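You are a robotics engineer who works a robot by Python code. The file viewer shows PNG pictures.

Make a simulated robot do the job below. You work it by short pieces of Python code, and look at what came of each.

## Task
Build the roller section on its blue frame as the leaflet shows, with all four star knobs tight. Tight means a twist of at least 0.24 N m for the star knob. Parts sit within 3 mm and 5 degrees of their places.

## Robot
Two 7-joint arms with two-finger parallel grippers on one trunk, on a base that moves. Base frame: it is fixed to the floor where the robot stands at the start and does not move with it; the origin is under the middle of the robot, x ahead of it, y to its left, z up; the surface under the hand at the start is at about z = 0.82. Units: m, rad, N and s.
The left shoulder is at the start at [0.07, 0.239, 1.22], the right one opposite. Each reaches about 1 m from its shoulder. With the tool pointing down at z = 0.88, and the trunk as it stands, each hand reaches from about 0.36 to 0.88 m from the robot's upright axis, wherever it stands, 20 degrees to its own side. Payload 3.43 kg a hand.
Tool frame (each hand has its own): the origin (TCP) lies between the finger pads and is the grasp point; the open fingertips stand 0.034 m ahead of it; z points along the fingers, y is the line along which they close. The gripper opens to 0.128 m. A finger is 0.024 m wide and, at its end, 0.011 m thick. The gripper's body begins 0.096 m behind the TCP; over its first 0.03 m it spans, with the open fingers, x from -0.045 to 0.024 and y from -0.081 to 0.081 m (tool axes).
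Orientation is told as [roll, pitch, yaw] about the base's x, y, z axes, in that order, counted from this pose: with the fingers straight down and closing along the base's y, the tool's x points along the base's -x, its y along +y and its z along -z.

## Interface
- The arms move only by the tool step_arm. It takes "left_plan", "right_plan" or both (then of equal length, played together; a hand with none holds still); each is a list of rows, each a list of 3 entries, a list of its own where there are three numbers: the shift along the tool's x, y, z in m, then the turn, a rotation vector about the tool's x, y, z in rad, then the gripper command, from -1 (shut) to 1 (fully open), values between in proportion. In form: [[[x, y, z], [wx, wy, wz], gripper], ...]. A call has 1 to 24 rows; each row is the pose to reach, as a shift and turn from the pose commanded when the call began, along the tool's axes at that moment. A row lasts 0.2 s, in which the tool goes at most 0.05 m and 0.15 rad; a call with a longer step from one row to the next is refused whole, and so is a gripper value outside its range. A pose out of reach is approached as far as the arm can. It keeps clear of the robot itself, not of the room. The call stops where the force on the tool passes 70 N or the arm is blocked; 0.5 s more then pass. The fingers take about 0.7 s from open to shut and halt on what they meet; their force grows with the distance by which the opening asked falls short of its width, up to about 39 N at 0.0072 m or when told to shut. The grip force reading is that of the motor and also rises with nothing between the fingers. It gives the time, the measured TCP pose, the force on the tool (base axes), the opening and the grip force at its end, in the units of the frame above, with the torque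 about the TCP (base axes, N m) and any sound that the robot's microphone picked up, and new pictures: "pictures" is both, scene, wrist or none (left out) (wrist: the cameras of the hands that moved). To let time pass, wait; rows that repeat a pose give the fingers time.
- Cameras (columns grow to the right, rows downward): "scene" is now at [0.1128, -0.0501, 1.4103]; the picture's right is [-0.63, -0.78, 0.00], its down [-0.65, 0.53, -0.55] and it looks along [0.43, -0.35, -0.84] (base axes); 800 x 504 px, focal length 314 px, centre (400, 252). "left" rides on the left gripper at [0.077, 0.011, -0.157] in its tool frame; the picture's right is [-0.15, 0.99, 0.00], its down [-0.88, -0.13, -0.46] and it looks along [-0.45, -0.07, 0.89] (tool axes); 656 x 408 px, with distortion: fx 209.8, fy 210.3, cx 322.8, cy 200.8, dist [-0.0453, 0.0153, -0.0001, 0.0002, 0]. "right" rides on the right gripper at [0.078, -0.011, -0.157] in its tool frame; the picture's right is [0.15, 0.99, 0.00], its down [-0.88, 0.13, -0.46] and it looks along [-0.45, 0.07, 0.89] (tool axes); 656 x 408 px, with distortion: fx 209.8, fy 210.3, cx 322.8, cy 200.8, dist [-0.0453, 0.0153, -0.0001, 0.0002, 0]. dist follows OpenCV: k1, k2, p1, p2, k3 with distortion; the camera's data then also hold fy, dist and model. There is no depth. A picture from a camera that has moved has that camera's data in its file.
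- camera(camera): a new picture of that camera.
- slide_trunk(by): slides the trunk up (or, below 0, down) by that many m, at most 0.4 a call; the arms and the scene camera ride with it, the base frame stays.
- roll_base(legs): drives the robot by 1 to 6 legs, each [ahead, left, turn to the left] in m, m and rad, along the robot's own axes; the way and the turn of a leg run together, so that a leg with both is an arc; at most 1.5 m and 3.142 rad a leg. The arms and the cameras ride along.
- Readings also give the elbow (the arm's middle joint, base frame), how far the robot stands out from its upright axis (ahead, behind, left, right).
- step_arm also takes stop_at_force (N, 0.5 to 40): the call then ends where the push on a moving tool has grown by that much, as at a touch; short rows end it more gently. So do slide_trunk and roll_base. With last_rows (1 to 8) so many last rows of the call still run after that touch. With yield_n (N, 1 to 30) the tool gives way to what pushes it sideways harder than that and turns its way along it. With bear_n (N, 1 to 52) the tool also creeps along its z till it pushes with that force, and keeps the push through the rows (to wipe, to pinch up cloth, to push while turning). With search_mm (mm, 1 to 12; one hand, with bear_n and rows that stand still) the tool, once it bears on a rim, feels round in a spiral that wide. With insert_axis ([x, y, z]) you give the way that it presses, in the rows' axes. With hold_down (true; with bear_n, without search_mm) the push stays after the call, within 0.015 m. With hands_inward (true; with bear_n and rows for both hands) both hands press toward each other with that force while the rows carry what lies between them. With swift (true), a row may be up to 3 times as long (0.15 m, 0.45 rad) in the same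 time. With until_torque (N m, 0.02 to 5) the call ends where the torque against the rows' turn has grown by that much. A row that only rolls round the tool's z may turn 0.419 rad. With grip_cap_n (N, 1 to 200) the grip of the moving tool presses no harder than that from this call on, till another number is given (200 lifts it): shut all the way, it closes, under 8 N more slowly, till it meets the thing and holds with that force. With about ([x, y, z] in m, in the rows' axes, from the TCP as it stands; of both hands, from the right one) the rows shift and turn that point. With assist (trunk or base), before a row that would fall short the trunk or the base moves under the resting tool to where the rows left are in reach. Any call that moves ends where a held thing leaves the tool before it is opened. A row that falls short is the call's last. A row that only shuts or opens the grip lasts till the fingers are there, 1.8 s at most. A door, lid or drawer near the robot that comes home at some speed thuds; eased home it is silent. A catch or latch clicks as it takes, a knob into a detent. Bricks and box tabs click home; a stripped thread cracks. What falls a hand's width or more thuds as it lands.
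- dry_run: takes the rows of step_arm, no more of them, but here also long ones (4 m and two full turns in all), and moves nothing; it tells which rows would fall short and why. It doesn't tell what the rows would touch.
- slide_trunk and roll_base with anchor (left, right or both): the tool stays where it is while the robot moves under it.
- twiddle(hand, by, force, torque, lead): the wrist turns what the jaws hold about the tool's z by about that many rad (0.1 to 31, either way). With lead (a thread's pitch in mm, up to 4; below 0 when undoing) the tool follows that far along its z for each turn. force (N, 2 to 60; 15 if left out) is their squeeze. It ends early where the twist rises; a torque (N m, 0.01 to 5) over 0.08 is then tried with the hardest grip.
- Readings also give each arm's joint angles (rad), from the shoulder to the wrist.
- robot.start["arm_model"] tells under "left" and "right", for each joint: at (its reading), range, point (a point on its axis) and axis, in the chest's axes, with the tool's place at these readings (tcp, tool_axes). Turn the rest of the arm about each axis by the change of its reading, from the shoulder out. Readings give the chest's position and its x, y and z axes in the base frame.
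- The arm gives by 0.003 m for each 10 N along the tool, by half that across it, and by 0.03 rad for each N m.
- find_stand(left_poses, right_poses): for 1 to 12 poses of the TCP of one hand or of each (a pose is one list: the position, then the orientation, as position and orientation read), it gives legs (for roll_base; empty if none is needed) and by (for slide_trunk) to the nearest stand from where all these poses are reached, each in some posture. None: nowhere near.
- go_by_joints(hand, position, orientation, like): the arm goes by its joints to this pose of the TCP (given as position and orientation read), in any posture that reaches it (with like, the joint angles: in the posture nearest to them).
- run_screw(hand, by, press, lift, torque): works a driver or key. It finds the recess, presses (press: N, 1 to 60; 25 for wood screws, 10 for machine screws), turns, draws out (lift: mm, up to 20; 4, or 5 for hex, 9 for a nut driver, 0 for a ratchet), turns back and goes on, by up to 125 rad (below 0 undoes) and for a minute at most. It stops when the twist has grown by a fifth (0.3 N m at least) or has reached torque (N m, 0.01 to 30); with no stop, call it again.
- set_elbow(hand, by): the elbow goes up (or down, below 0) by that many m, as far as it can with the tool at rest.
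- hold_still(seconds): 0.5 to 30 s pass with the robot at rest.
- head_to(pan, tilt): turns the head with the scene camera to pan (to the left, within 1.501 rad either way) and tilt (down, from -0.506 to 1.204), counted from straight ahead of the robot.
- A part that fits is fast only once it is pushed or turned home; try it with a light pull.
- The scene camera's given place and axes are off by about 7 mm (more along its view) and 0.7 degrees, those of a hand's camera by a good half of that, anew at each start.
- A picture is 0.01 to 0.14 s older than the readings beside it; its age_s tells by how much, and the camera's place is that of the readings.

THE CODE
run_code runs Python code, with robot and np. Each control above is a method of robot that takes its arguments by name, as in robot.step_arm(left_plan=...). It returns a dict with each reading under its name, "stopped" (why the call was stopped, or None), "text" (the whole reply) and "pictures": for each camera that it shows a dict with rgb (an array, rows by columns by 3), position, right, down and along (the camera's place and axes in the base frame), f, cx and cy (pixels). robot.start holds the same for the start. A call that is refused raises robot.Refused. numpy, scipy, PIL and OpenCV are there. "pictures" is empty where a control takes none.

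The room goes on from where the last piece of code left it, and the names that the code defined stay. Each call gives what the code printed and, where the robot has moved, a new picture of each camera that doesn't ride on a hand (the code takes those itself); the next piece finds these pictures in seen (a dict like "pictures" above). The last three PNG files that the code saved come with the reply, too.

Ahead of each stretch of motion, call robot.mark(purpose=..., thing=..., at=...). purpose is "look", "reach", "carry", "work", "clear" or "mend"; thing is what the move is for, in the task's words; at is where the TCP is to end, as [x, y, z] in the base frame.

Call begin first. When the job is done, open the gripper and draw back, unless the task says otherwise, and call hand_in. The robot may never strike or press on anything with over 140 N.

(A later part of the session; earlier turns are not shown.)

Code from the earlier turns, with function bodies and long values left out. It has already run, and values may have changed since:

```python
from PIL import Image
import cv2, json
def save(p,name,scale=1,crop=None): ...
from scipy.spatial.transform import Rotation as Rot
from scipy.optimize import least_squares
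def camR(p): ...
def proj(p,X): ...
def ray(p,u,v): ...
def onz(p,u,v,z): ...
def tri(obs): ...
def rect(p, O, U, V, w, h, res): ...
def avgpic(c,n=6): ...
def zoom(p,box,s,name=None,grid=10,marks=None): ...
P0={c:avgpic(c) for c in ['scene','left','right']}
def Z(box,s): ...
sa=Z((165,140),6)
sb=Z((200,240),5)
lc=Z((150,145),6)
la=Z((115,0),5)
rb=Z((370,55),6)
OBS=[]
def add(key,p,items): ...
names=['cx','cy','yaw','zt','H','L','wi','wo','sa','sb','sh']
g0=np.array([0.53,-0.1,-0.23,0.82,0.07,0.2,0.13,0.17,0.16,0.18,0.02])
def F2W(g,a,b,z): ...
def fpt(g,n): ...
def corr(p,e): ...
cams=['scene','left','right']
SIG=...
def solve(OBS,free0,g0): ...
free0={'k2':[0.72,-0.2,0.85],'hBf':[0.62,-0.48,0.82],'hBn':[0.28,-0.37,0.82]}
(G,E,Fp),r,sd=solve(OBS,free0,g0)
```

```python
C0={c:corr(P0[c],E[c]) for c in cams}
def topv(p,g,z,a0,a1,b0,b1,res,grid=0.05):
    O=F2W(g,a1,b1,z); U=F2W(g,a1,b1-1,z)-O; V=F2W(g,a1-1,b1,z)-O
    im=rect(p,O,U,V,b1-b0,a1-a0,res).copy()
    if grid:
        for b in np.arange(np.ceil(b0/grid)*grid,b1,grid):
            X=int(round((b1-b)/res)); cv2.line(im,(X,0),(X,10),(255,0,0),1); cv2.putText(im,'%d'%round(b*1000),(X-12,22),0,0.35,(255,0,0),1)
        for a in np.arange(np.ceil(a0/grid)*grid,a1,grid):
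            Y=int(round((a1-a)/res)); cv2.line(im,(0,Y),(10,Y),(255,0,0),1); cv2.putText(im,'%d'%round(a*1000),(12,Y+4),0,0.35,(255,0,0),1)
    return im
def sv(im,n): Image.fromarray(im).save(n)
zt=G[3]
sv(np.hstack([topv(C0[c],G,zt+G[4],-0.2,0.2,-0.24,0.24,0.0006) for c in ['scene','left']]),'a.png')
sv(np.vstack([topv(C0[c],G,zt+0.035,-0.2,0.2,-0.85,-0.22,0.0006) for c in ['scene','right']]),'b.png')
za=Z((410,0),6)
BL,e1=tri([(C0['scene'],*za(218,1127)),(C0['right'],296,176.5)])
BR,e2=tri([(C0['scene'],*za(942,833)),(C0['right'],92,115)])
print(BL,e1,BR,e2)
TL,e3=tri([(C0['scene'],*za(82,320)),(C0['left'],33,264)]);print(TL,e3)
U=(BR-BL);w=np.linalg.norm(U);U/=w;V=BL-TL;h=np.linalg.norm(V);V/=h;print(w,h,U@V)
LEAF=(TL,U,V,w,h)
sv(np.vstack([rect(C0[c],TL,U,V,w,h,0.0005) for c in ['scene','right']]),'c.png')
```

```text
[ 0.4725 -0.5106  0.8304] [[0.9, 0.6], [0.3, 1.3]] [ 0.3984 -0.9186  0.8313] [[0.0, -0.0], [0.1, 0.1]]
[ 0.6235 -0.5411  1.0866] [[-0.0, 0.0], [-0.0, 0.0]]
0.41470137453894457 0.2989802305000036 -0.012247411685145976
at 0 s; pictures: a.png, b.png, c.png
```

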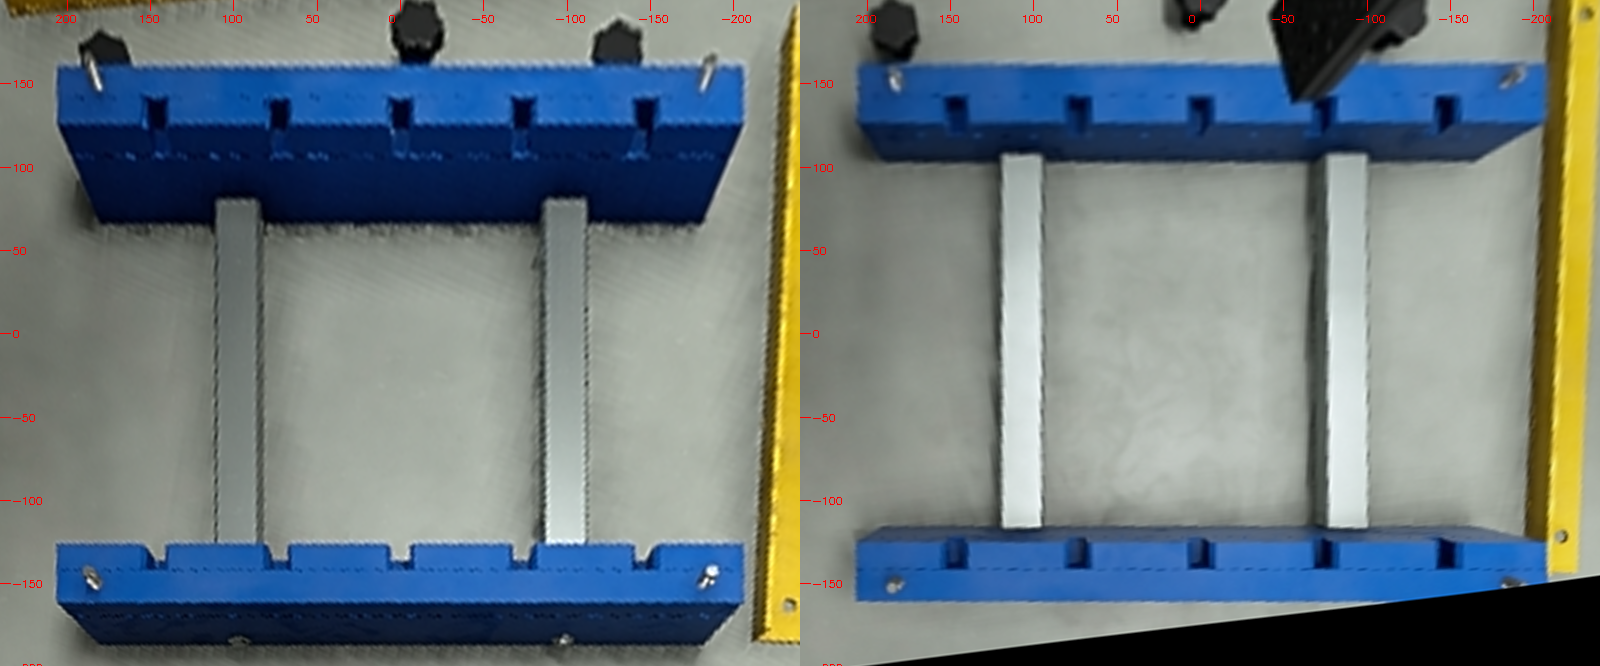

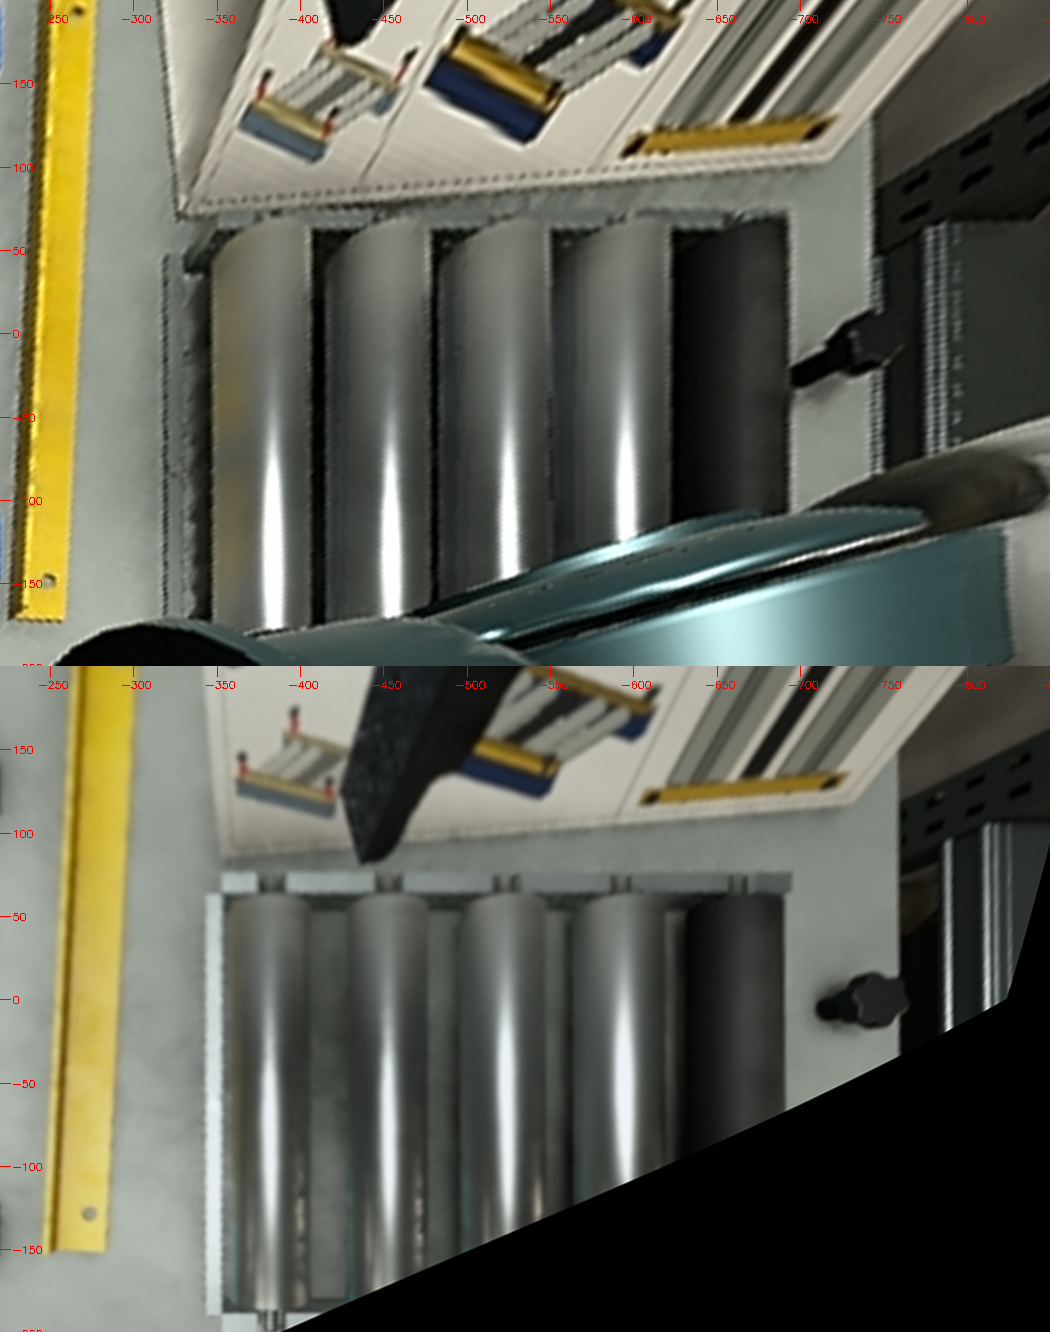

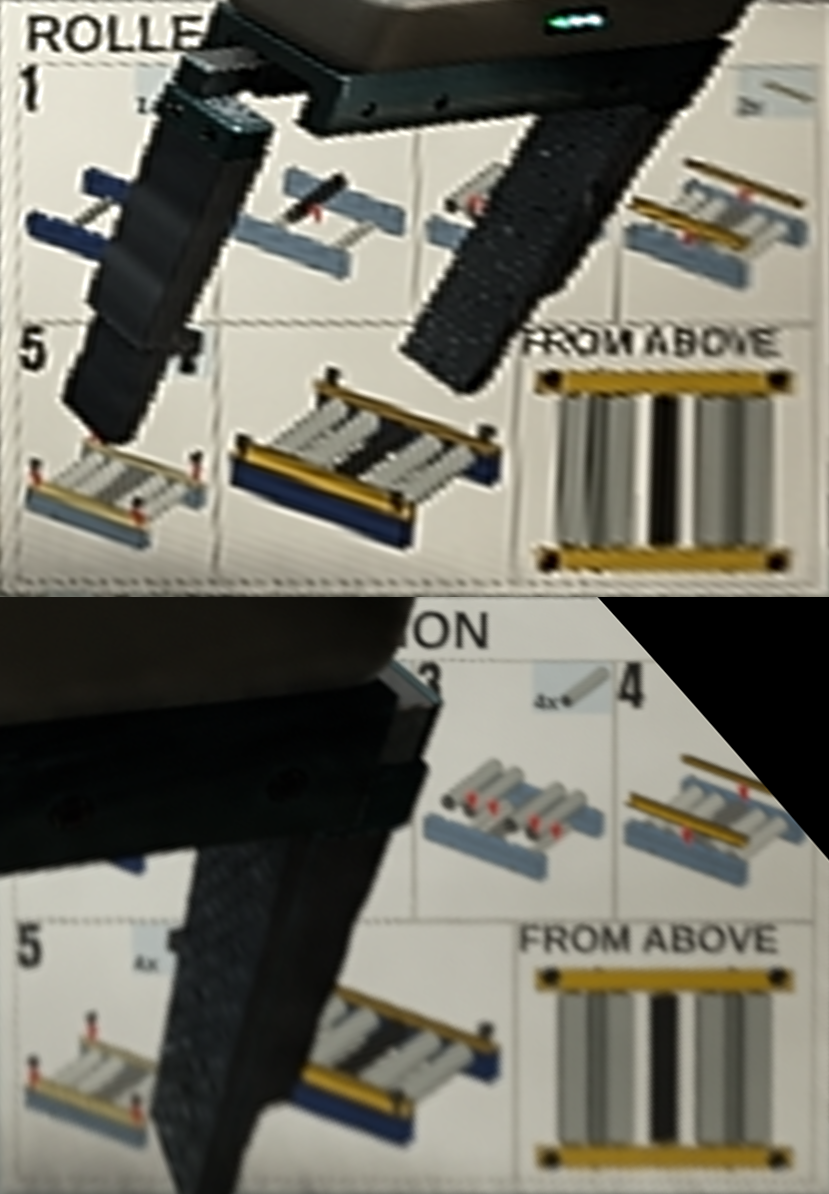

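```python
def bright(p,g=0.6):
    q=dict(p); q['rgb']=(255*(p['rgb']/255.)**g).astype(np.uint8); return q
zoom(bright(P0['scene']),(560,0,800,200),5,'a.png',grid=20)
zoom(bright(P0['right']),(0,0,160,160),5,'b.png',grid=20)
sv(np.hstack([zoom(bright(P0['scene']),(0,240,220,504),3,None,grid=20),zoom(bright(P0['left']),(400,0,656,264),3,None,grid=20)]),'c.png')
def W2F(g,X):
    c,s=np.cos(g[2]),np.sin(g[2]); d=np.array(X)[:2]-g[:2]; return np.array([c*d[0]+s*d[1],-s*d[0]+c*d[1],X[2]])
```

```text
at 0 s; pictures: a.png, b.png, c.png
```

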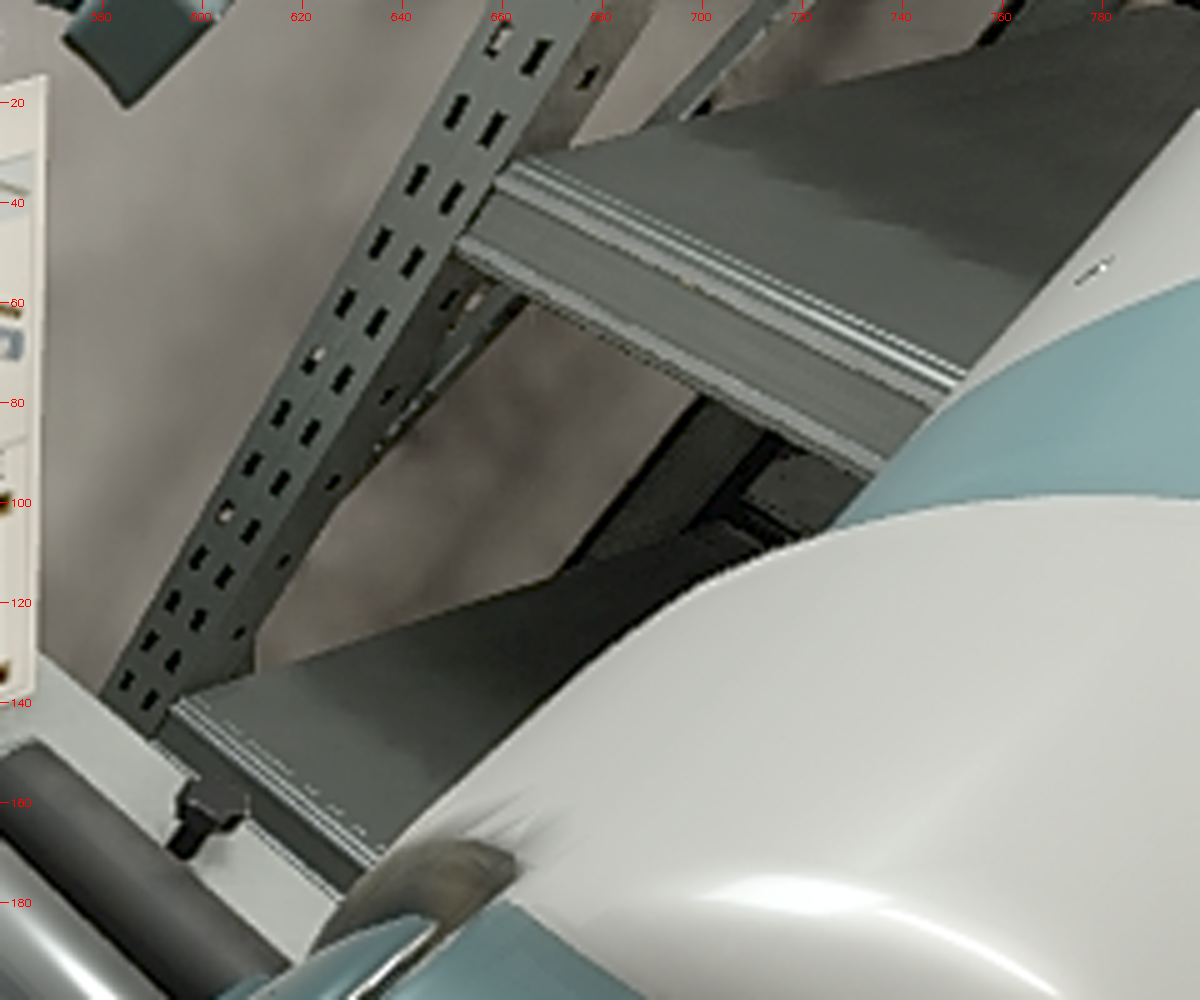

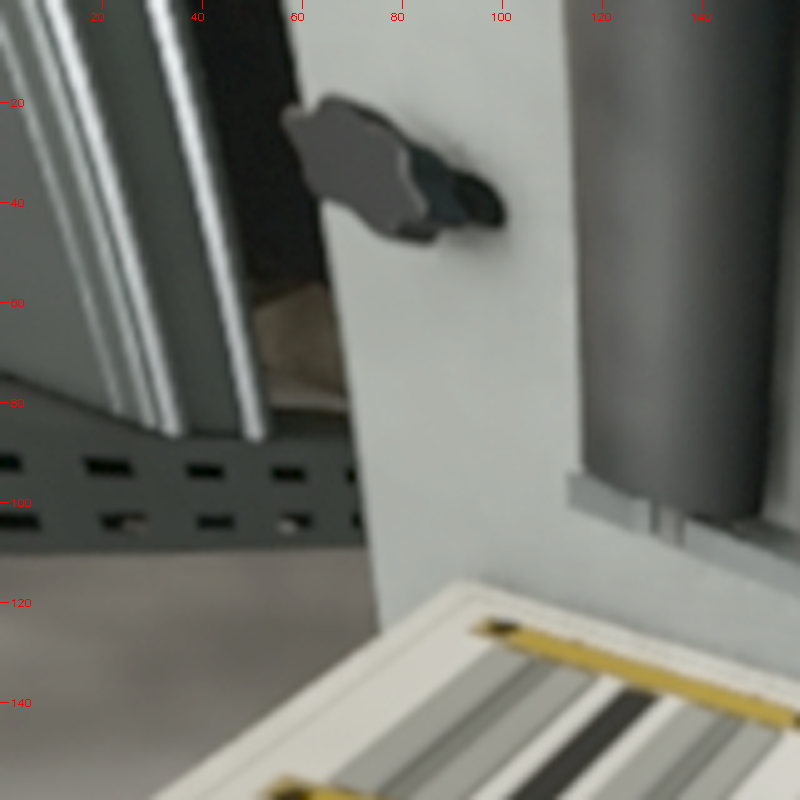

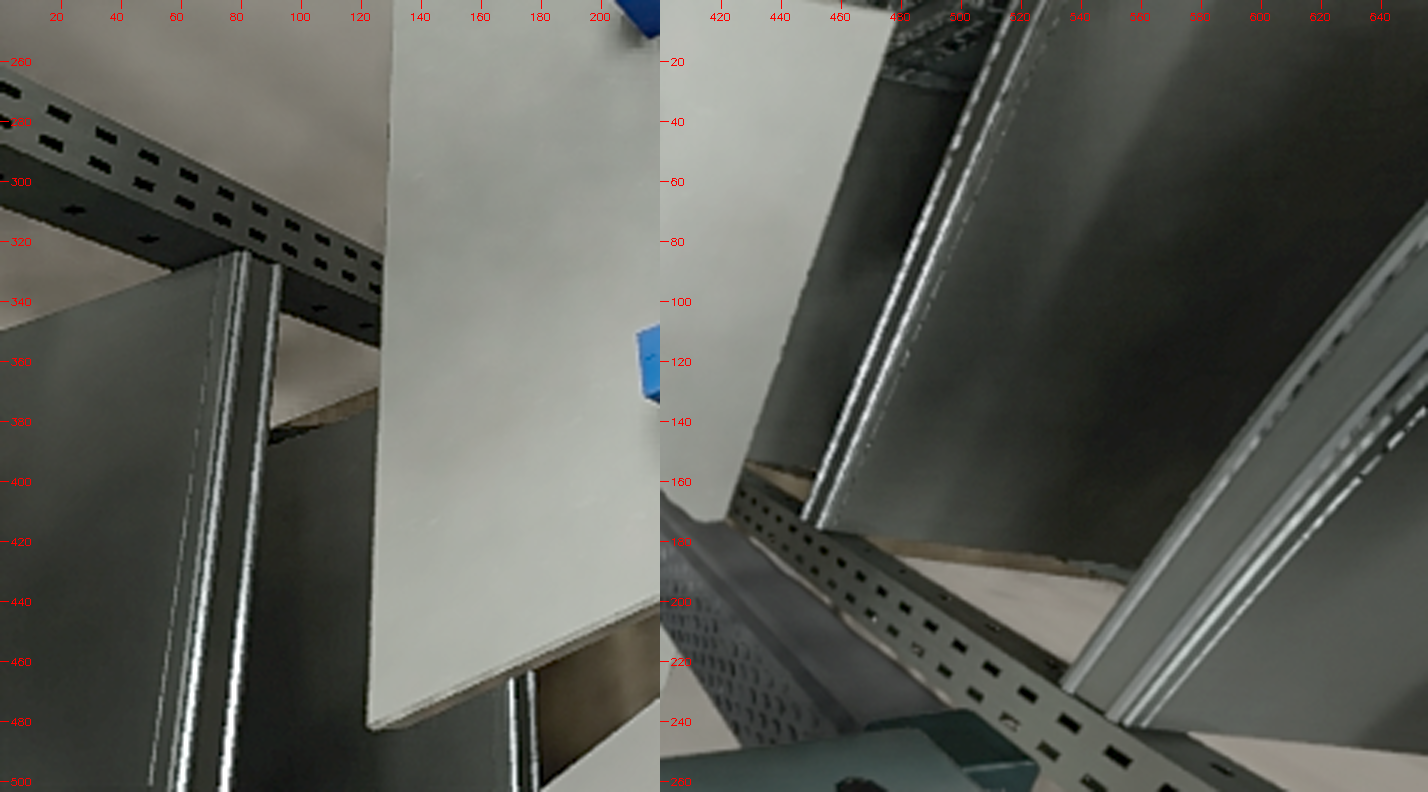

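```python
X,e=tri([(C0['scene'],594.5,140.5),(C0['right'],35,86)]);print('right shelf',X,W2F(G,X),e)
X,e=tri([(C0['scene'],81.5,324),(C0['left'],453,175)]);print('left shelf',X,W2F(G,X),e)
X,e=tri([(C0['scene'],602.5,159),(C0['right'],70,33)]);print('knob4',X,W2F(G,X),e)
for uv in [(124,482),(133,201)]: X=onz(C0['scene'],*uv,G[3]);print('table',X,W2F(G,X))
for n,uv in [('k1',lc(1169,376)),('k2',lc(698,371)),('k3',lc(392,300))]: X=onz(C0['left'],*uv,0.865);print(n,X,W2F(G,X))
for n,uv in [('hAR',lc(500,507)),('hAL',lc(1240,519))]: X=onz(C0['left'],*uv,G[3]+.002);print(n,X,W2F(G,X))
R0=np.diag([-1.,1,-1])
def ori2R(o): return Rot.from_euler('xyz',o).as_matrix()@R0
def R2ori(R): return Rot.from_matrix(R@R0).as_euler('xyz')
def Ryaw(y): return ori2R([0,0,y])
ST=dict(robot.start)
CMD={h:[np.array(ST[h+'_position']),ori2R(ST[h+'_orientation']),1.0] for h in ['left','right']}
def pose(h,r=None):
    r=r or ST; return np.array(r[h+'_position']),ori2R(r[h+'_orientation'])
def gcmd(w): return float(np.clip(w/0.064-1,-1,1))
def row(p0,R0_,p,R,g): return [(R0_.T@(np.array(p)-p0)).tolist(),Rot.from_matrix(R0_.T@R).as_rotvec().tolist(),float(g)]
def dry(h,wps):
    p0,Rc,g=CMD[h]
    r=robot.dry_run(**{h+'_plan':[row(p0,Rc,p,R,g) for p,R in wps]}); print(r['text']); return r
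yw=G[2]
dry('right',[(F2W(G,-0.06,-0.663,0.98),Ryaw(yw)),(F2W(G,-0.06,-0.663,0.885),Ryaw(yw)),(F2W(G,-0.06,-0.663,1.0),Ryaw(yw)),(F2W(G,0,0,1.0),Ryaw(yw)),(F2W(G,0,0,0.91),Ryaw(yw)),(F2W(G,0,0.147,0.91),Ryaw(yw))])
dry('right',[(F2W(G,-0.01,-0.715,0.98),Ryaw(yw)),(F2W(G,-0.01,-0.715,0.88),Ryaw(yw)),(F2W(G,-0.01,-0.715,1.0),Ryaw(yw)),(F2W(G,-0.15,-0.18,1.0),Ryaw(yw)),(F2W(G,-0.15,-0.18,0.94),Ryaw(yw))])
```

```text
right shelf [ 0.372  -1.0871  0.7597] [ 0.1528 -0.9336  0.7597] [[-0.2, 0.0], [-0.4, -0.2]]
left shelf [0.7146 0.3192 0.7608] [0.115  0.5134 0.7608] [[-0.2, 0.0], [-0.1, -0.0]]
knob4 [ 0.2737 -0.8748  0.8617] [ 0.0024 -0.7544  0.8617] [[0.5, -0.1], [1.0, 0.8]]
table [0.3351 0.2769 0.833 ] [-0.2401  0.3732  0.833 ]
table [0.9184 0.1183 0.833 ] [0.3643 0.3729 0.833 ]
k1 [ 0.7166 -0.0154  0.865 ] [0.2047 0.191  0.865 ]
k2 [ 0.6847 -0.2158  0.865 ] [ 0.2264 -0.0107  0.865 ]
k3 [ 0.6329 -0.3352  0.865 ] [ 0.2076 -0.1396  0.865 ]
hAR [ 0.7588 -0.3437  0.835 ] [ 0.3314 -0.1147  0.835 ]
hAL [0.8179 0.0124 0.835 ] [0.2951 0.2444 0.835 ]
right hand would fall short: row 1, 2, 3, 4, 6 (row 1: joint 7 at its end (1 is at the shoulder); short by 0.074 m and 0.052 rad; the last pose is in reach with the trunk moved by 0.05 m; with assist the robot looks for a place from which the rows are in reach)
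right hand would fall short: row 1, 2, 3, 4, 5 (row 1: joint 7 at its end (1 is at the shoulder); short by 0.141 m and 0.087 rad; the last pose is in reach with the trunk moved by 0.2 m; with assist the robot looks for a place from which the rows are in reach)
at 0 s; pictures: scene
```

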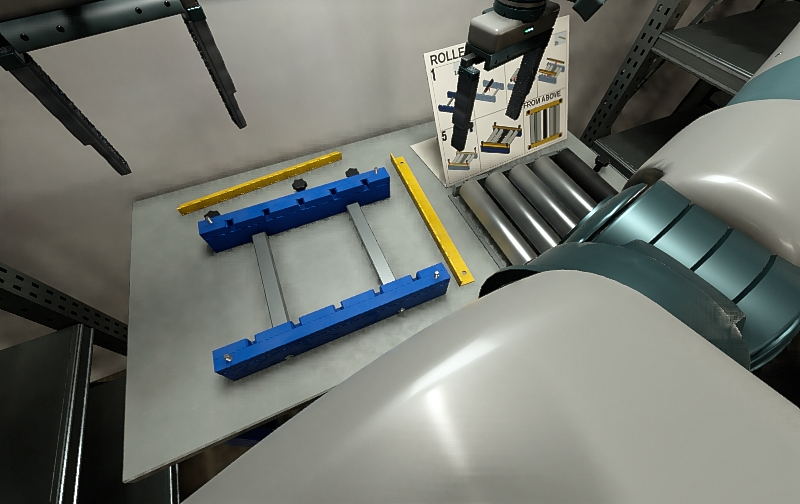

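```python
AM=robot.start['arm_model']
def fk(h,q,st=None):
    st=st or ST; m=AM[h]; T=np.eye(4); pts=[]
    for i in range(7):
        p=np.array(m['point'][i]);a=np.array(m['axis'][i]);a/=np.linalg.norm(a)
        pts.append(T[:3,:3]@p+T[:3,3])
        R=Rot.from_rotvec(a*(q[i]-m['at'][i])).as_matrix();Ti=np.eye(4);Ti[:3,:3]=R;Ti[:3,3]=p-R@p;T=T@Ti
    Cc=np.array(st['chest axes']).T;c=np.array(st['chest position'])
    tcp=c+Cc@(T[:3,:3]@np.array(m['tcp'])+T[:3,3]);R=Cc@T[:3,:3]@np.array(m['tool_axes']).T
    return tcp,R,np.array([c+Cc@p for p in pts])
def ik(h,p,R,q0,ez=None):
    lo,hi=np.array(AM[h]['range']).T
    def f(q):
        t,Rr,pts=fk(h,q); r=list((t-p)*100)+list(Rot.from_matrix(Rr.T@R).as_rotvec()*30)+list((q-q0)*0.02)
        if ez is not None: r.append((pts[3][2]-ez)*10)
        return r
    s=least_squares(f,np.clip(q0,lo+1e-3,hi-1e-3),bounds=(lo,hi)); return s.x,np.linalg.norm(s.fun[:6])
for h in ['left','right']: print(fk(h,ST[h+'_joint angles'])[0],fk(h,ST[h+'_joint angles'])[2][3])
yf=yw-np.pi
r=dry('right',[(F2W(G,-0.03,-0.5,1.05),Ryaw(yw-1.5)),(F2W(G,-0.06,-0.663,0.98),Ryaw(yf)),(F2W(G,-0.06,-0.663,0.885),Ryaw(yf)),(F2W(G,-0.06,-0.663,1.0),Ryaw(yf)),(F2W(G,0,-0.147,1.0),Ryaw(yf)),(F2W(G,0,-0.147,0.91),Ryaw(yf)),(F2W(G,0,0.0,0.91),Ryaw(yf))])
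print({k:v for k,v in r.items() if k not in('text','pictures')})
r=dry('right',[(F2W(G,-0.03,-0.5,1.05),Ryaw(yw-1.5)),(F2W(G,0.02,-0.26,0.98),Ryaw(yf)),(F2W(G,0.02,-0.26,0.87),Ryaw(yf)),(F2W(G,0.02,-0.26,1.0),Ryaw(yf)),(F2W(G,-0.128,-0.0,1.0),Ryaw(yf-np.pi/2)),(F2W(G,-0.128,-0.0,0.94),Ryaw(yf-np.pi/2))])
r=dry('right',[(F2W(G,-0.03,-0.5,1.05),Ryaw(yw-1.5)),(F2W(G,0.0,-0.755,0.98),Ryaw(yf)),(F2W(G,0.0,-0.755,0.87),Ryaw(yf)),(F2W(G,0.0,-0.755,1.0),Ryaw(yf)),(F2W(G,-0.15,-0.18,1.0),Ryaw(yf)),(F2W(G,-0.15,-0.18,0.95),Ryaw(yf))])
qL=np.array(ST['left_joint angles'])
for a,b,z,y in [(0.2,0.34,1.15,0),(0.2,0.34,1.1,yw-1.57),(0.2,0.34,1.1,yw+1.57),(0.1,0.36,1.1,yw-1.57),(0.0,0.36,1.1,yw-1.57),(-0.15,0.18,0.95,0),(0.15,0.18,0.95,0)]:
    for ez in [None,1.45]:
        q,e=ik('left',F2W(G,a,b,z),Ryaw(y),qL,ez);print(a,b,z,round(y,2),q,round(e,3),W2F(G,fk('left',q)[2][3]))
```

```text
[ 0.5169 -0.0419  1.1913] [0.4879 0.2753 1.313 ]
[ 0.3783 -0.4633  1.1011] [ 0.0961 -0.6499  1.343 ]
right hand would fall short: row 2, 3, 4, 5, 6, 7 (row 2: joint 7 at its end (1 is at the shoulder); short by 0.116 m and 2.985 rad; another posture of the arm reaches the last pose; with assist the robot looks for a place from which the rows are in reach)
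{'stopped': None, 'right hand would fall short': 'row 2, 3, 4, 5, 6, 7 (row 2: joint 7 at its end (1 is at the shoulder); short by 0.116 m and 2.985 rad; another posture of the arm reaches the last pose; with assist the robot looks for a place from which the rows are in reach)'}
right hand would fall short: row 2, 3, 4, 5, 6 (row 2: joint 7 at its end (1 is at the shoulder); short by 0.134 m and 2.443 rad; the last pose is in reach with the trunk moved by 0.05 m; with assist the robot looks for a place from which the rows are in reach)
right hand would fall short: row 2, 3, 4, 5, 6 (row 2: joint 7 at its end (1 is at the shoulder); short by 0.176 m and 3.089 rad; the last pose is in reach with the trunk moved by 0.2 m; with assist the robot looks for a place from which the rows are in reach)
0.2 0.34 1.15 0 [ 1.7402  0.2596 -1.4018  0.9621 -1.5557  1.8384 -2.423 ] 0.0 [-0.106   0.4528  1.2965]
0.2 0.34 1.15 0 [ 2.1648  0.0736 -2.5656  0.9631 -0.5231  1.335  -2.7131] 0.017 [-0.1323  0.3781  1.4371]
0.2 0.34 1.1 -1.84 [ 2.2913  0.2144 -2.5656  1.925  -1.8138  0.5594 -3.002 ] 20.313 [-0.1818  0.4269  1.478 ]
0.2 0.34 1.1 -1.84 [ 2.2908  0.2145 -2.5656  1.9247 -1.8142  0.5593 -3.002 ] 20.313 [-0.1817  0.427   1.4779]
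0.2 0.34 1.1 1.3 [ 1.672   0.2864 -1.4169  1.0282 -1.5812  1.7772 -1.0884] 0.0 [-0.107   0.4642  1.2673]
0.2 0.34 1.1 1.3 [ 2.1186  0.0876 -2.5656  1.0305 -0.5613  1.2384 -1.376 ] 0.037 [-0.1248  0.3864  1.4196]
0.1 0.36 1.1 -1.84 [ 2.3753  0.2999 -2.5656  2.1409 -1.7906  0.6405 -3.002 ] 17.639 [-0.2185  0.454   1.4996]
0.1 0.36 1.1 -1.84 [ 2.3745  0.3005 -2.5656  2.1406 -1.7915  0.6405 -3.002 ] 17.639 [-0.2184  0.4543  1.4993]
0.0 0.36 1.1 -1.84 [ 1.5256  0.5683 -1.147   2.2268 -1.4574  2.0071 -3.002 ] 15.254 [-0.1759  0.565   1.2163]
0.0 0.36 1.1 -1.84 [ 1.5342  0.5671 -1.154   2.2249 -1.454   2.0071 -3.002 ] 15.256 [-0.1755  0.5646  1.2193]
-0.15 0.18 0.95 0 [ 1.3493  0.428  -1.4542  2.3988 -1.6908  1.7344 -1.1923] 0.0 [-0.1446  0.5143  1.135 ]
-0.15 0.18 0.95 0 [ 2.1916  0.1226 -2.3656  2.3987 -1.571   0.6694 -1.1269] 0.0 [-0.145   0.3912  1.45  ]
0.15 0.18 0.95 0 [ 1.4731  0.1773 -1.5033  1.338  -1.6758  1.5975 -1.9854] 0.0 [-0.0868  0.4213  1.1804]
0.15 0.18 0.95 0 [ 2.0384 -0.1125 -2.5656  1.3412 -0.6272  0.8573 -2.3225] 0.071 [-0.0921  0.3067  1.3865]
at 0 s; pictures: scene
```

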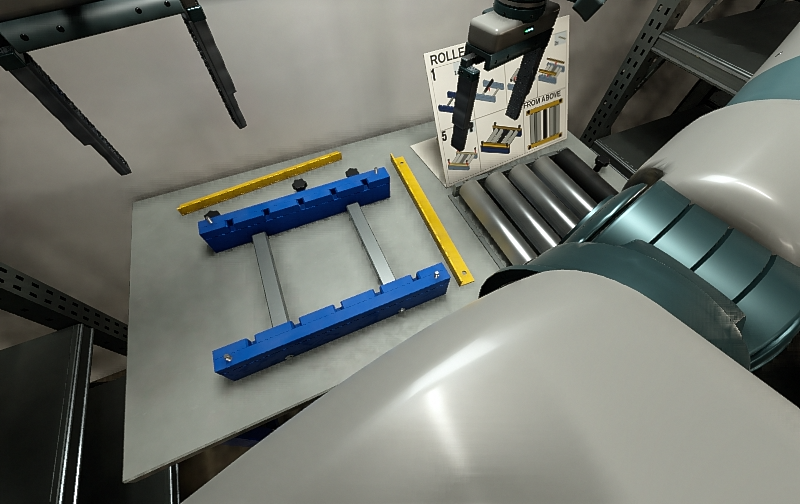

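```python
def unwrap(v,prev):
    n=np.linalg.norm(v)
    if n<1e-6: 
        m=np.linalg.norm(prev)
        return v if m<np.pi else prev/m*2*np.pi
    c=[v/n*(n+2*np.pi*k) for k in (-2,-1,0,1)]
    return min(c,key=lambda x:np.linalg.norm(x-prev))
def rows_of(h,seq):
    p0,Rc,_=CMD[h];out=[];prev=np.zeros(3)
    for p,R,g in seq:
        r=row(p0,Rc,p,R,g);prev=unwrap(np.array(r[1]),prev);r[1]=prev.tolist();out.append(r)
    return out
def dry(h,wps):
    r=robot.dry_run(**{h+'_plan':rows_of(h,[(p,R,CMD[h][2]) for p,R in wps])}); print(r['text']); return r
def FP(a,b,z,y): return (F2W(G,a,b,z),Ryaw(y))
pre=[FP(-0.03,-0.5,1.05,yw-1.5)]
dry('right',pre+[FP(-0.06,-0.663,0.98,yf),FP(-0.06,-0.663,0.885,yf),FP(-0.06,-0.663,1.0,yf),FP(0,-0.147,1.0,yf),FP(0,-0.147,0.91,yf),FP(0,0,0.91,yf)])
dry('right',pre+[FP(0.02,-0.26,0.98,yf),FP(0.02,-0.26,0.87,yf),FP(0.02,-0.26,1.0,yf),FP(-0.128,0,1.0,yf-np.pi/2),FP(-0.128,0,0.94,yf-np.pi/2)])
dry('right',pre+[FP(0,-0.755,0.98,yf),FP(0,-0.755,0.87,yf),FP(0,-0.755,1.0,yf),FP(-0.15,-0.18,1.0,yf),FP(-0.15,-0.18,0.95,yf)])
dry('right',pre+[FP(0.3,0.065,0.98,yw-np.pi/2),FP(0.3,0.065,0.87,yw-np.pi/2)])
def PL(a,b,z,y): return list(F2W(G,a,b,z))+[0,0,y]
rp=[PL(-0.06,-0.663,0.88,yf),PL(0,0.147,0.91,yf),PL(0.0,-0.755,0.87,yf),PL(-0.15,-0.18,0.95,yf),PL(-0.128,0,0.94,yf-np.pi/2),PL(0.3,0.065,0.87,yw-np.pi/2),PL(0.205,0.19,0.87,yw-np.pi/2),PL(-0.15,0.18,0.95,yw-np.pi/2)]
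print(robot.find_stand(right_poses=rp)['text'])
lp=[PL(0.3,0.065,0.87,yw+np.pi/2),PL(0.205,0.19,0.87,yw+np.pi/2),PL(-0.15,0.18,0.95,yw+np.pi/2)]
print(robot.find_stand(right_poses=rp[:5],left_poses=lp)['text'])
qR=np.array(ST['right_joint angles']);q=qR
for a,b,z,y in [(-0.03,-0.5,1.05,yw-1.5),(-0.06,-0.663,0.98,yf),(-0.06,-0.663,0.885,yf),(0,-0.755,0.87,yf),(0,-0.4,1.0,yf),(0,-0.147,0.91,yf),(0,0.147,0.91,yf),(-0.15,-0.18,0.95,yf),(-0.128,0,0.94,yf-1.57)]:
    q,e=ik('right',F2W(G,a,b,z),Ryaw(y),q);print(a,b,z,round(y,2),q,round(e,3),W2F(G,fk('right',q)[2][3]))
```

```text
right hand would fall short: row 7 (row 7: joint 1, 2 at its end (1 is at the shoulder); short by 0.04 m and 0.0 rad; another posture of the arm reaches the last pose; with assist the robot looks for a place from which the rows are in reach)
right hand would fall short: row 5, 6 (row 5: joint 4 at its end (1 is at the shoulder); short by 0.145 m and 0.768 rad; the last pose is in reach with the trunk moved by 0.05 m; with assist the robot looks for a place from which the rows are in reach)
right hand would fall short: row 5, 6 (row 5: joint 4 at its end (1 is at the shoulder); short by 0.197 m and 0.0 rad; the last pose is in reach with the trunk moved by 0.2 m; with assist the robot looks for a place from which the rows are in reach)
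right hand would fall short: row 2, 3 (row 2: joint 1, 2 at its end (1 is at the shoulder); short by 0.142 m and 0.017 rad; another posture of the arm reaches the last pose; with assist the robot looks for a place from which the rows are in reach)
legs: [[0.0, 0.0, 0.262]]
by: -0.3
legs: [[0.075, -0.225, 0.0]]
by: 0.2
-0.03 -0.5 1.05 -1.77 [ 0.2871  2.2367 -0.7673  2.0647 -1.1068  0.9734 -1.3822] 0.0 [-0.3145 -0.5453  1.4633]
-0.06 -0.663 0.98 -3.41 [ 0.0513  2.2198 -1.1036  1.7052 -0.674   0.7044 -0.4567] 0.0 [-0.2642 -0.54    1.456 ]
-0.06 -0.663 0.885 -3.41 [-0.0599  2.0605 -1.0856  1.6716 -0.7478  0.5542 -0.4007] 0.0 [-0.2333 -0.5655  1.3947]
0 -0.755 0.87 -3.41 [-0.0968  1.8285 -0.8746  1.1669 -0.7812  0.8809 -0.5469] 0.0 [-0.2225 -0.5926  1.3024]
0 -0.4 1.0 -3.41 [-0.3578  2.5656 -0.5918  2.1931 -0.6452  0.3889  0.0991] 0.0 [-0.1531 -0.3955  1.5376]
0 -0.147 0.91 -3.41 [-0.8791  2.5656  0.2865  2.3314 -1.6688  0.5865  1.684 ] 0.0 [-0.0116 -0.3332  1.4281]
0 0.147 0.91 -3.41 [-1.1519  2.5656  0.9531  2.1919 -1.5189  0.84    1.7689] 13.535 [ 0.0314 -0.3064  1.3547]
-0.15 -0.18 0.95 -3.41 [-1.1519  2.0659  0.8768  2.5133 -1.5491  1.2269  1.6032] 7.643 [-0.058  -0.4904  1.2926]
-0.128 0 0.94 -4.98 [-0.9599  2.5656  0.6748  2.3471 -1.2013  0.7245  3.002 ] 11.144 [ 0.0028 -0.3196  1.4115]
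at 0 s; pictures: scene
```

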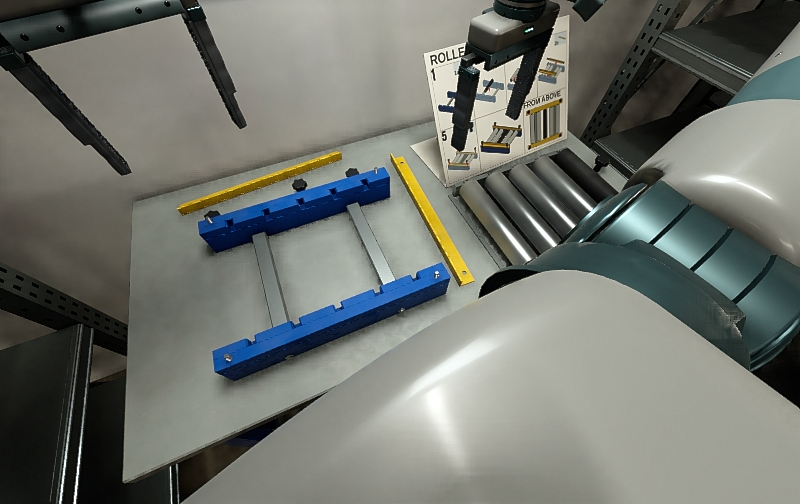

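```python
print('wall',[W2F(G,onz(C0['left'],u,v,0.0)) for u,v in [(480,185),(552,194)]],W2F(G,onz(C0['scene'],110,378,0.0)))
zoom(bright(P0['right']),(380,0,656,140),5,'a.png',grid=20)
def stand(a,b,hd,dz):
    c=F2W(G,a,b,1.2195+dz); return {'chest position':c,'chest axes':Rot.from_euler('z',hd).as_matrix().T}
def ik2(h,p,R,q0,ez,st):
    lo,hi=np.array(AM[h]['range']).T
    def f(q):
        t,Rr,pts=fk(h,q,st); return list((t-p)*100)+list(Rot.from_matrix(Rr.T@R).as_rotvec()*30)+list((q-q0)*0.02)+[(pts[3][2]-ez)*5]
    s=least_squares(f,np.clip(q0,lo+1e-3,hi-1e-3),bounds=(lo,hi)); return s.x,np.linalg.norm(s.fun[:6])
st=stand(-0.475,-0.11,yw,0.10)
def test(h,L,q,st,de=0.03):
    for n,a,b,z,y in L:
        q,e=ik2(h,F2W(G,a,b,z),Ryaw(y),q,z+0.236+de,st);print(h,n,q.round(2),round(e,2),W2F(G,fk(h,q,st)[2][3]).round(3))
LR=[('blk hi',-0.06,-0.663,0.98,yw),('blk',-0.06,-0.663,0.88,yw),('r1 hi',-0.06,-0.383,0.99,yw),('r1',-0.06,-0.383,0.88,yw),('s-',0,-0.147,0.91,yw),('s+',0,0.147,0.91,yw),('s+hi',0,0.147,0.99,yw),('railB',0.03,-0.26,0.865,yw),('railB pl',-0.128,0,0.935,yw-1.57),('NR',-0.15,-0.18,0.95,yw-1.57),('k3',0.207,-0.14,0.87,yw-1.57),('FR',0.15,-0.18,0.95,yw-1.57),('k4',0,-0.755,0.87,yw-1.57)]
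test('right',LR,np.array([1.0,1.0,1.0,2.0,-1.3,1.5,-2.5]),st)
LL=[('park',0.05,0.34,1.05,yw+1.57),('railA',0.291,0.063,0.865,yw+1.57),('railA pl',0.128,0,0.935,yw+1.57),('k1',0.205,0.19,0.87,yw+1.57),('FL',0.15,0.18,0.95,yw+1.57),('k2',0.226,-0.01,0.87,yw+1.57),('NL',-0.15,0.18,0.95,yw+1.57)]
test('left',LL,qL,st)
```

```text
wall [array([0.3775, 1.2796, 0.    ]), array([0.3793, 1.8508, 0.    ])] [ 0.3762  0.9921 -0.    ]
right blk hi [-0.05  1.4  -0.1   1.97 -1.78  1.5  -2.73] 0.0 [-0.38  -0.769  1.246]
right blk [-0.07  1.16 -0.11  1.87 -2.01  1.52 -2.83] 0.0 [-0.388 -0.739  1.146]
right r1 hi [ 1.3   1.04 -1.56  2.36 -1.83  1.51 -1.82] 0.0 [-0.173 -0.7    1.256]
right r1 [ 0.81  0.98 -1.29  2.22 -2.11  1.53 -1.95] 0.0 [-0.209 -0.685  1.146]
right s- [ 1.21  0.4  -1.63  1.96 -1.95  1.52 -1.56] 0.0 [-0.028 -0.483  1.176]
right s+ [ 1.2  -0.3  -1.62  1.23 -1.92  1.51 -1.59] 0.0 [-0.037 -0.188  1.176]
right s+hi [ 1.41 -0.3  -1.66  1.31 -1.7   1.49 -1.52] 0.0 [-0.014 -0.19   1.256]
right railB [ 1.01  0.63 -1.44  1.92 -2.06  1.53 -1.87] 0.0 [-0.096 -0.572  1.131]
right railB pl [ 1.3  -0.01 -1.77  2.01 -1.9   1.51  0.49] 0.0 [ 0.002 -0.311  1.201]
right NR [ 1.33  0.41 -1.82  2.44 -1.98  1.52  0.49] 0.0 [-0.017 -0.49   1.216]
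right k3 [ 1.1   0.16 -1.3   1.12 -2.06  1.53 -0.67] 0.0 [-0.023 -0.386  1.136]
right FR [ 1.31  0.38 -1.53  1.54 -1.81  1.5  -0.41] 0.0 [-0.012 -0.475  1.216]
right k4 [ 0.21  1.11 -0.24  1.46 -2.01  1.52 -1.56] 0.0 [-0.336 -0.728  1.136]
left park [ 1.57  1.22 -1.66  1.9  -1.6   1.48 -0.9 ] 0.0 [-0.232  0.524  1.316]
left railA [ 1.06  0.17 -0.91  0.75 -2.31  1.55 -1.15] 0.0 [-0.025  0.178  1.131]
left railA pl [ 1.26  0.47 -1.51  1.64 -1.85  1.51 -0.4 ] 0.0 [-0.031  0.297  1.201]
left k1 [ 1.01  0.61 -1.14  1.29 -2.02  1.52 -0.98] 0.0 [-0.09   0.353  1.136]
left FL [ 1.23  0.78 -1.42  1.63 -1.81  1.5  -0.73] 0.0 [-0.097  0.409  1.216]
left k2 [ 1.09  0.26 -1.26  1.12 -2.06  1.53 -0.77] 0.0 [-0.029  0.211  1.136]
left NL [ 1.05  1.14 -1.51  2.51 -2.01  1.51 -0.19] 1.28 [-0.226  0.507  1.216]
at 0 s; pictures: a.png
```

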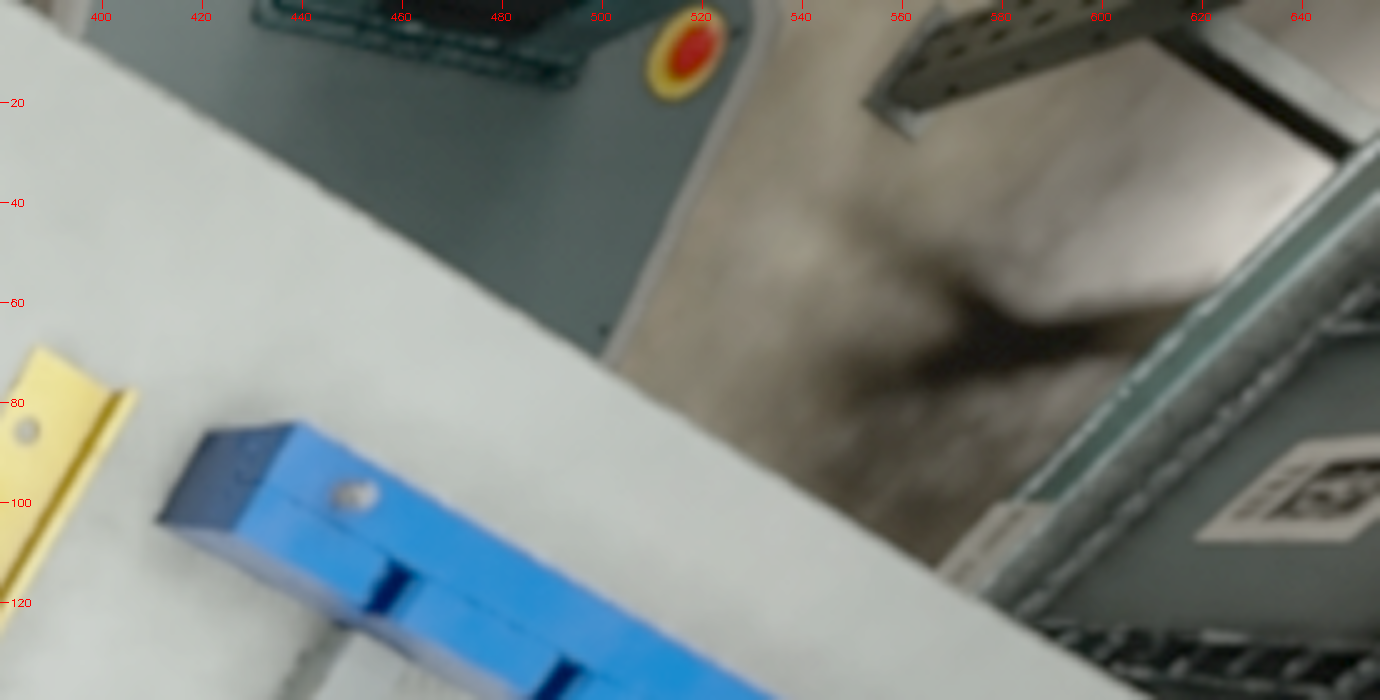

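```python
KEYS=['time','left_position','left_orientation','left_force','left_finger_gap','left_gripper_force','right_position','right_orientation','right_force','right_finger_gap','right_gripper_force']
LOG=[]
def upd(r,hands=('left','right'),show=True):
    global ST
    ST=dict(ST); ST.update({k:v for k,v in r.items() if k!='pictures'}); LOG.append({k:v for k,v in r.items() if k!='pictures'})
    for h in ['left','right']:
        p,R=pose(h); CMD[h][0]=p; CMD[h][1]=R
    if show:
        print('t',ST['time'],'stopped:',r.get('stopped'))
        for h in hands:
            print(' ',h,'F',W2F(G,ST[h+'_position']).round(4),'ori',ST[h+'_orientation'],'f',ST[h+'_force'],'tq',ST[h+'_ft_torque'],'gap',ST[h+'_finger_gap'],'gf',ST[h+'_gripper_force'],'elb',W2F(G,ST[h+'_elbow']).round(3),'q',np.round(ST[h+'_joint angles'],2))
        extra={k:v for k,v in r.items() if k not in robot.start}
        if extra: print('  extra',extra)
    return r
tgt=F2W(G,-0.485,-0.11,0)[:2]-np.array(ST['robot x, y, heading'][:2]); th=yw-ST['robot x, y, heading'][2]
V=np.array([[np.sin(th),-(1-np.cos(th))],[1-np.cos(th),np.sin(th)]])/th
leg=np.linalg.solve(V,tgt); print(leg,th)
robot.mark(purpose='reach',thing='black roller',at=F2W(G,-0.06,-0.663,0.88).tolist())
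r=upd(robot.roll_base(legs=[[float(leg[0]),float(leg[1]),float(th)]]))
print(r['text'])
P1={c:robot.camera(camera=c)['pictures'][c] for c in cams}
save(P1['left'],'l.png',2);save(P1['right'],'r.png',2)
```

```text
[-0.0098 -0.129 ] -0.269108450022675
t 2.1 stopped: None
  left F [ 0.0371 -0.1528  1.1898] ori [0.0, 0.003, -0.267] f [0.2, -0.2, 1.9] tq [-0.01, -0.01, 0.0] gap 0.128 gf 0.2 elb [0.006 0.166 1.316] q [ 1.77  0.16 -1.25  1.67 -1.34  1.9  -1.56]
  right F [-0.1039 -0.5744  1.1003] ori [0.001, 0.004, -0.268] f [0.5, -0.5, -0.2] tq [-0.03, -0.06, -0.02] gap 0.1281 gf 0.0 elb [-0.392 -0.755  1.342] q [ 0.05  1.85  0.11  2.25 -1.25  1.52 -2.47]
time: 2.1
left_position: [0.4648, -0.3033, 1.1898]
left_orientation: [0.0, 0.003, -0.267]
left_force: [0.2, -0.2, 1.9]
left_ft_torque: [-0.01, -0.01, 0.0]
left_finger_gap: 0.128
left_gripper_force: 0.2
left_joint angles: [1.766, 0.155, -1.25, 1.667, -1.335, 1.895, -1.56]
left_elbow: [0.5179, 0.0123, 1.3156]
right_position: [0.2183, -0.6732, 1.1003]
right_orientation: [0.001, 0.004, -0.268]
right_force: [0.5, -0.5, -0.2]
right_ft_torque: [-0.03, -0.06, -0.02]
right_finger_gap: 0.1281
right_gripper_force: 0.0
right_joint angles: [0.052, 1.852, 0.112, 2.246, -1.25, 1.522, -2.466]
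right_elbow: [-0.1068, -0.7724, 1.3422]
trunk travel left (down, up): [-0.7, 0.24]
robot x, y, heading: [-0.0298, -0.1238, -0.273]
stands out: [0.586, 0.299, 0.342, 0.736]
chest position: [-0.0229, -0.1268, 1.2195]
chest axes: [[0.9642, -0.2652, -0.0034], [0.2652, 0.9642, 0.0009], [0.003, -0.0018, 1.0]]
head pan, tilt: [-0.681, 0.986]
at 2 s; pictures: scene, l.png, r.png
```

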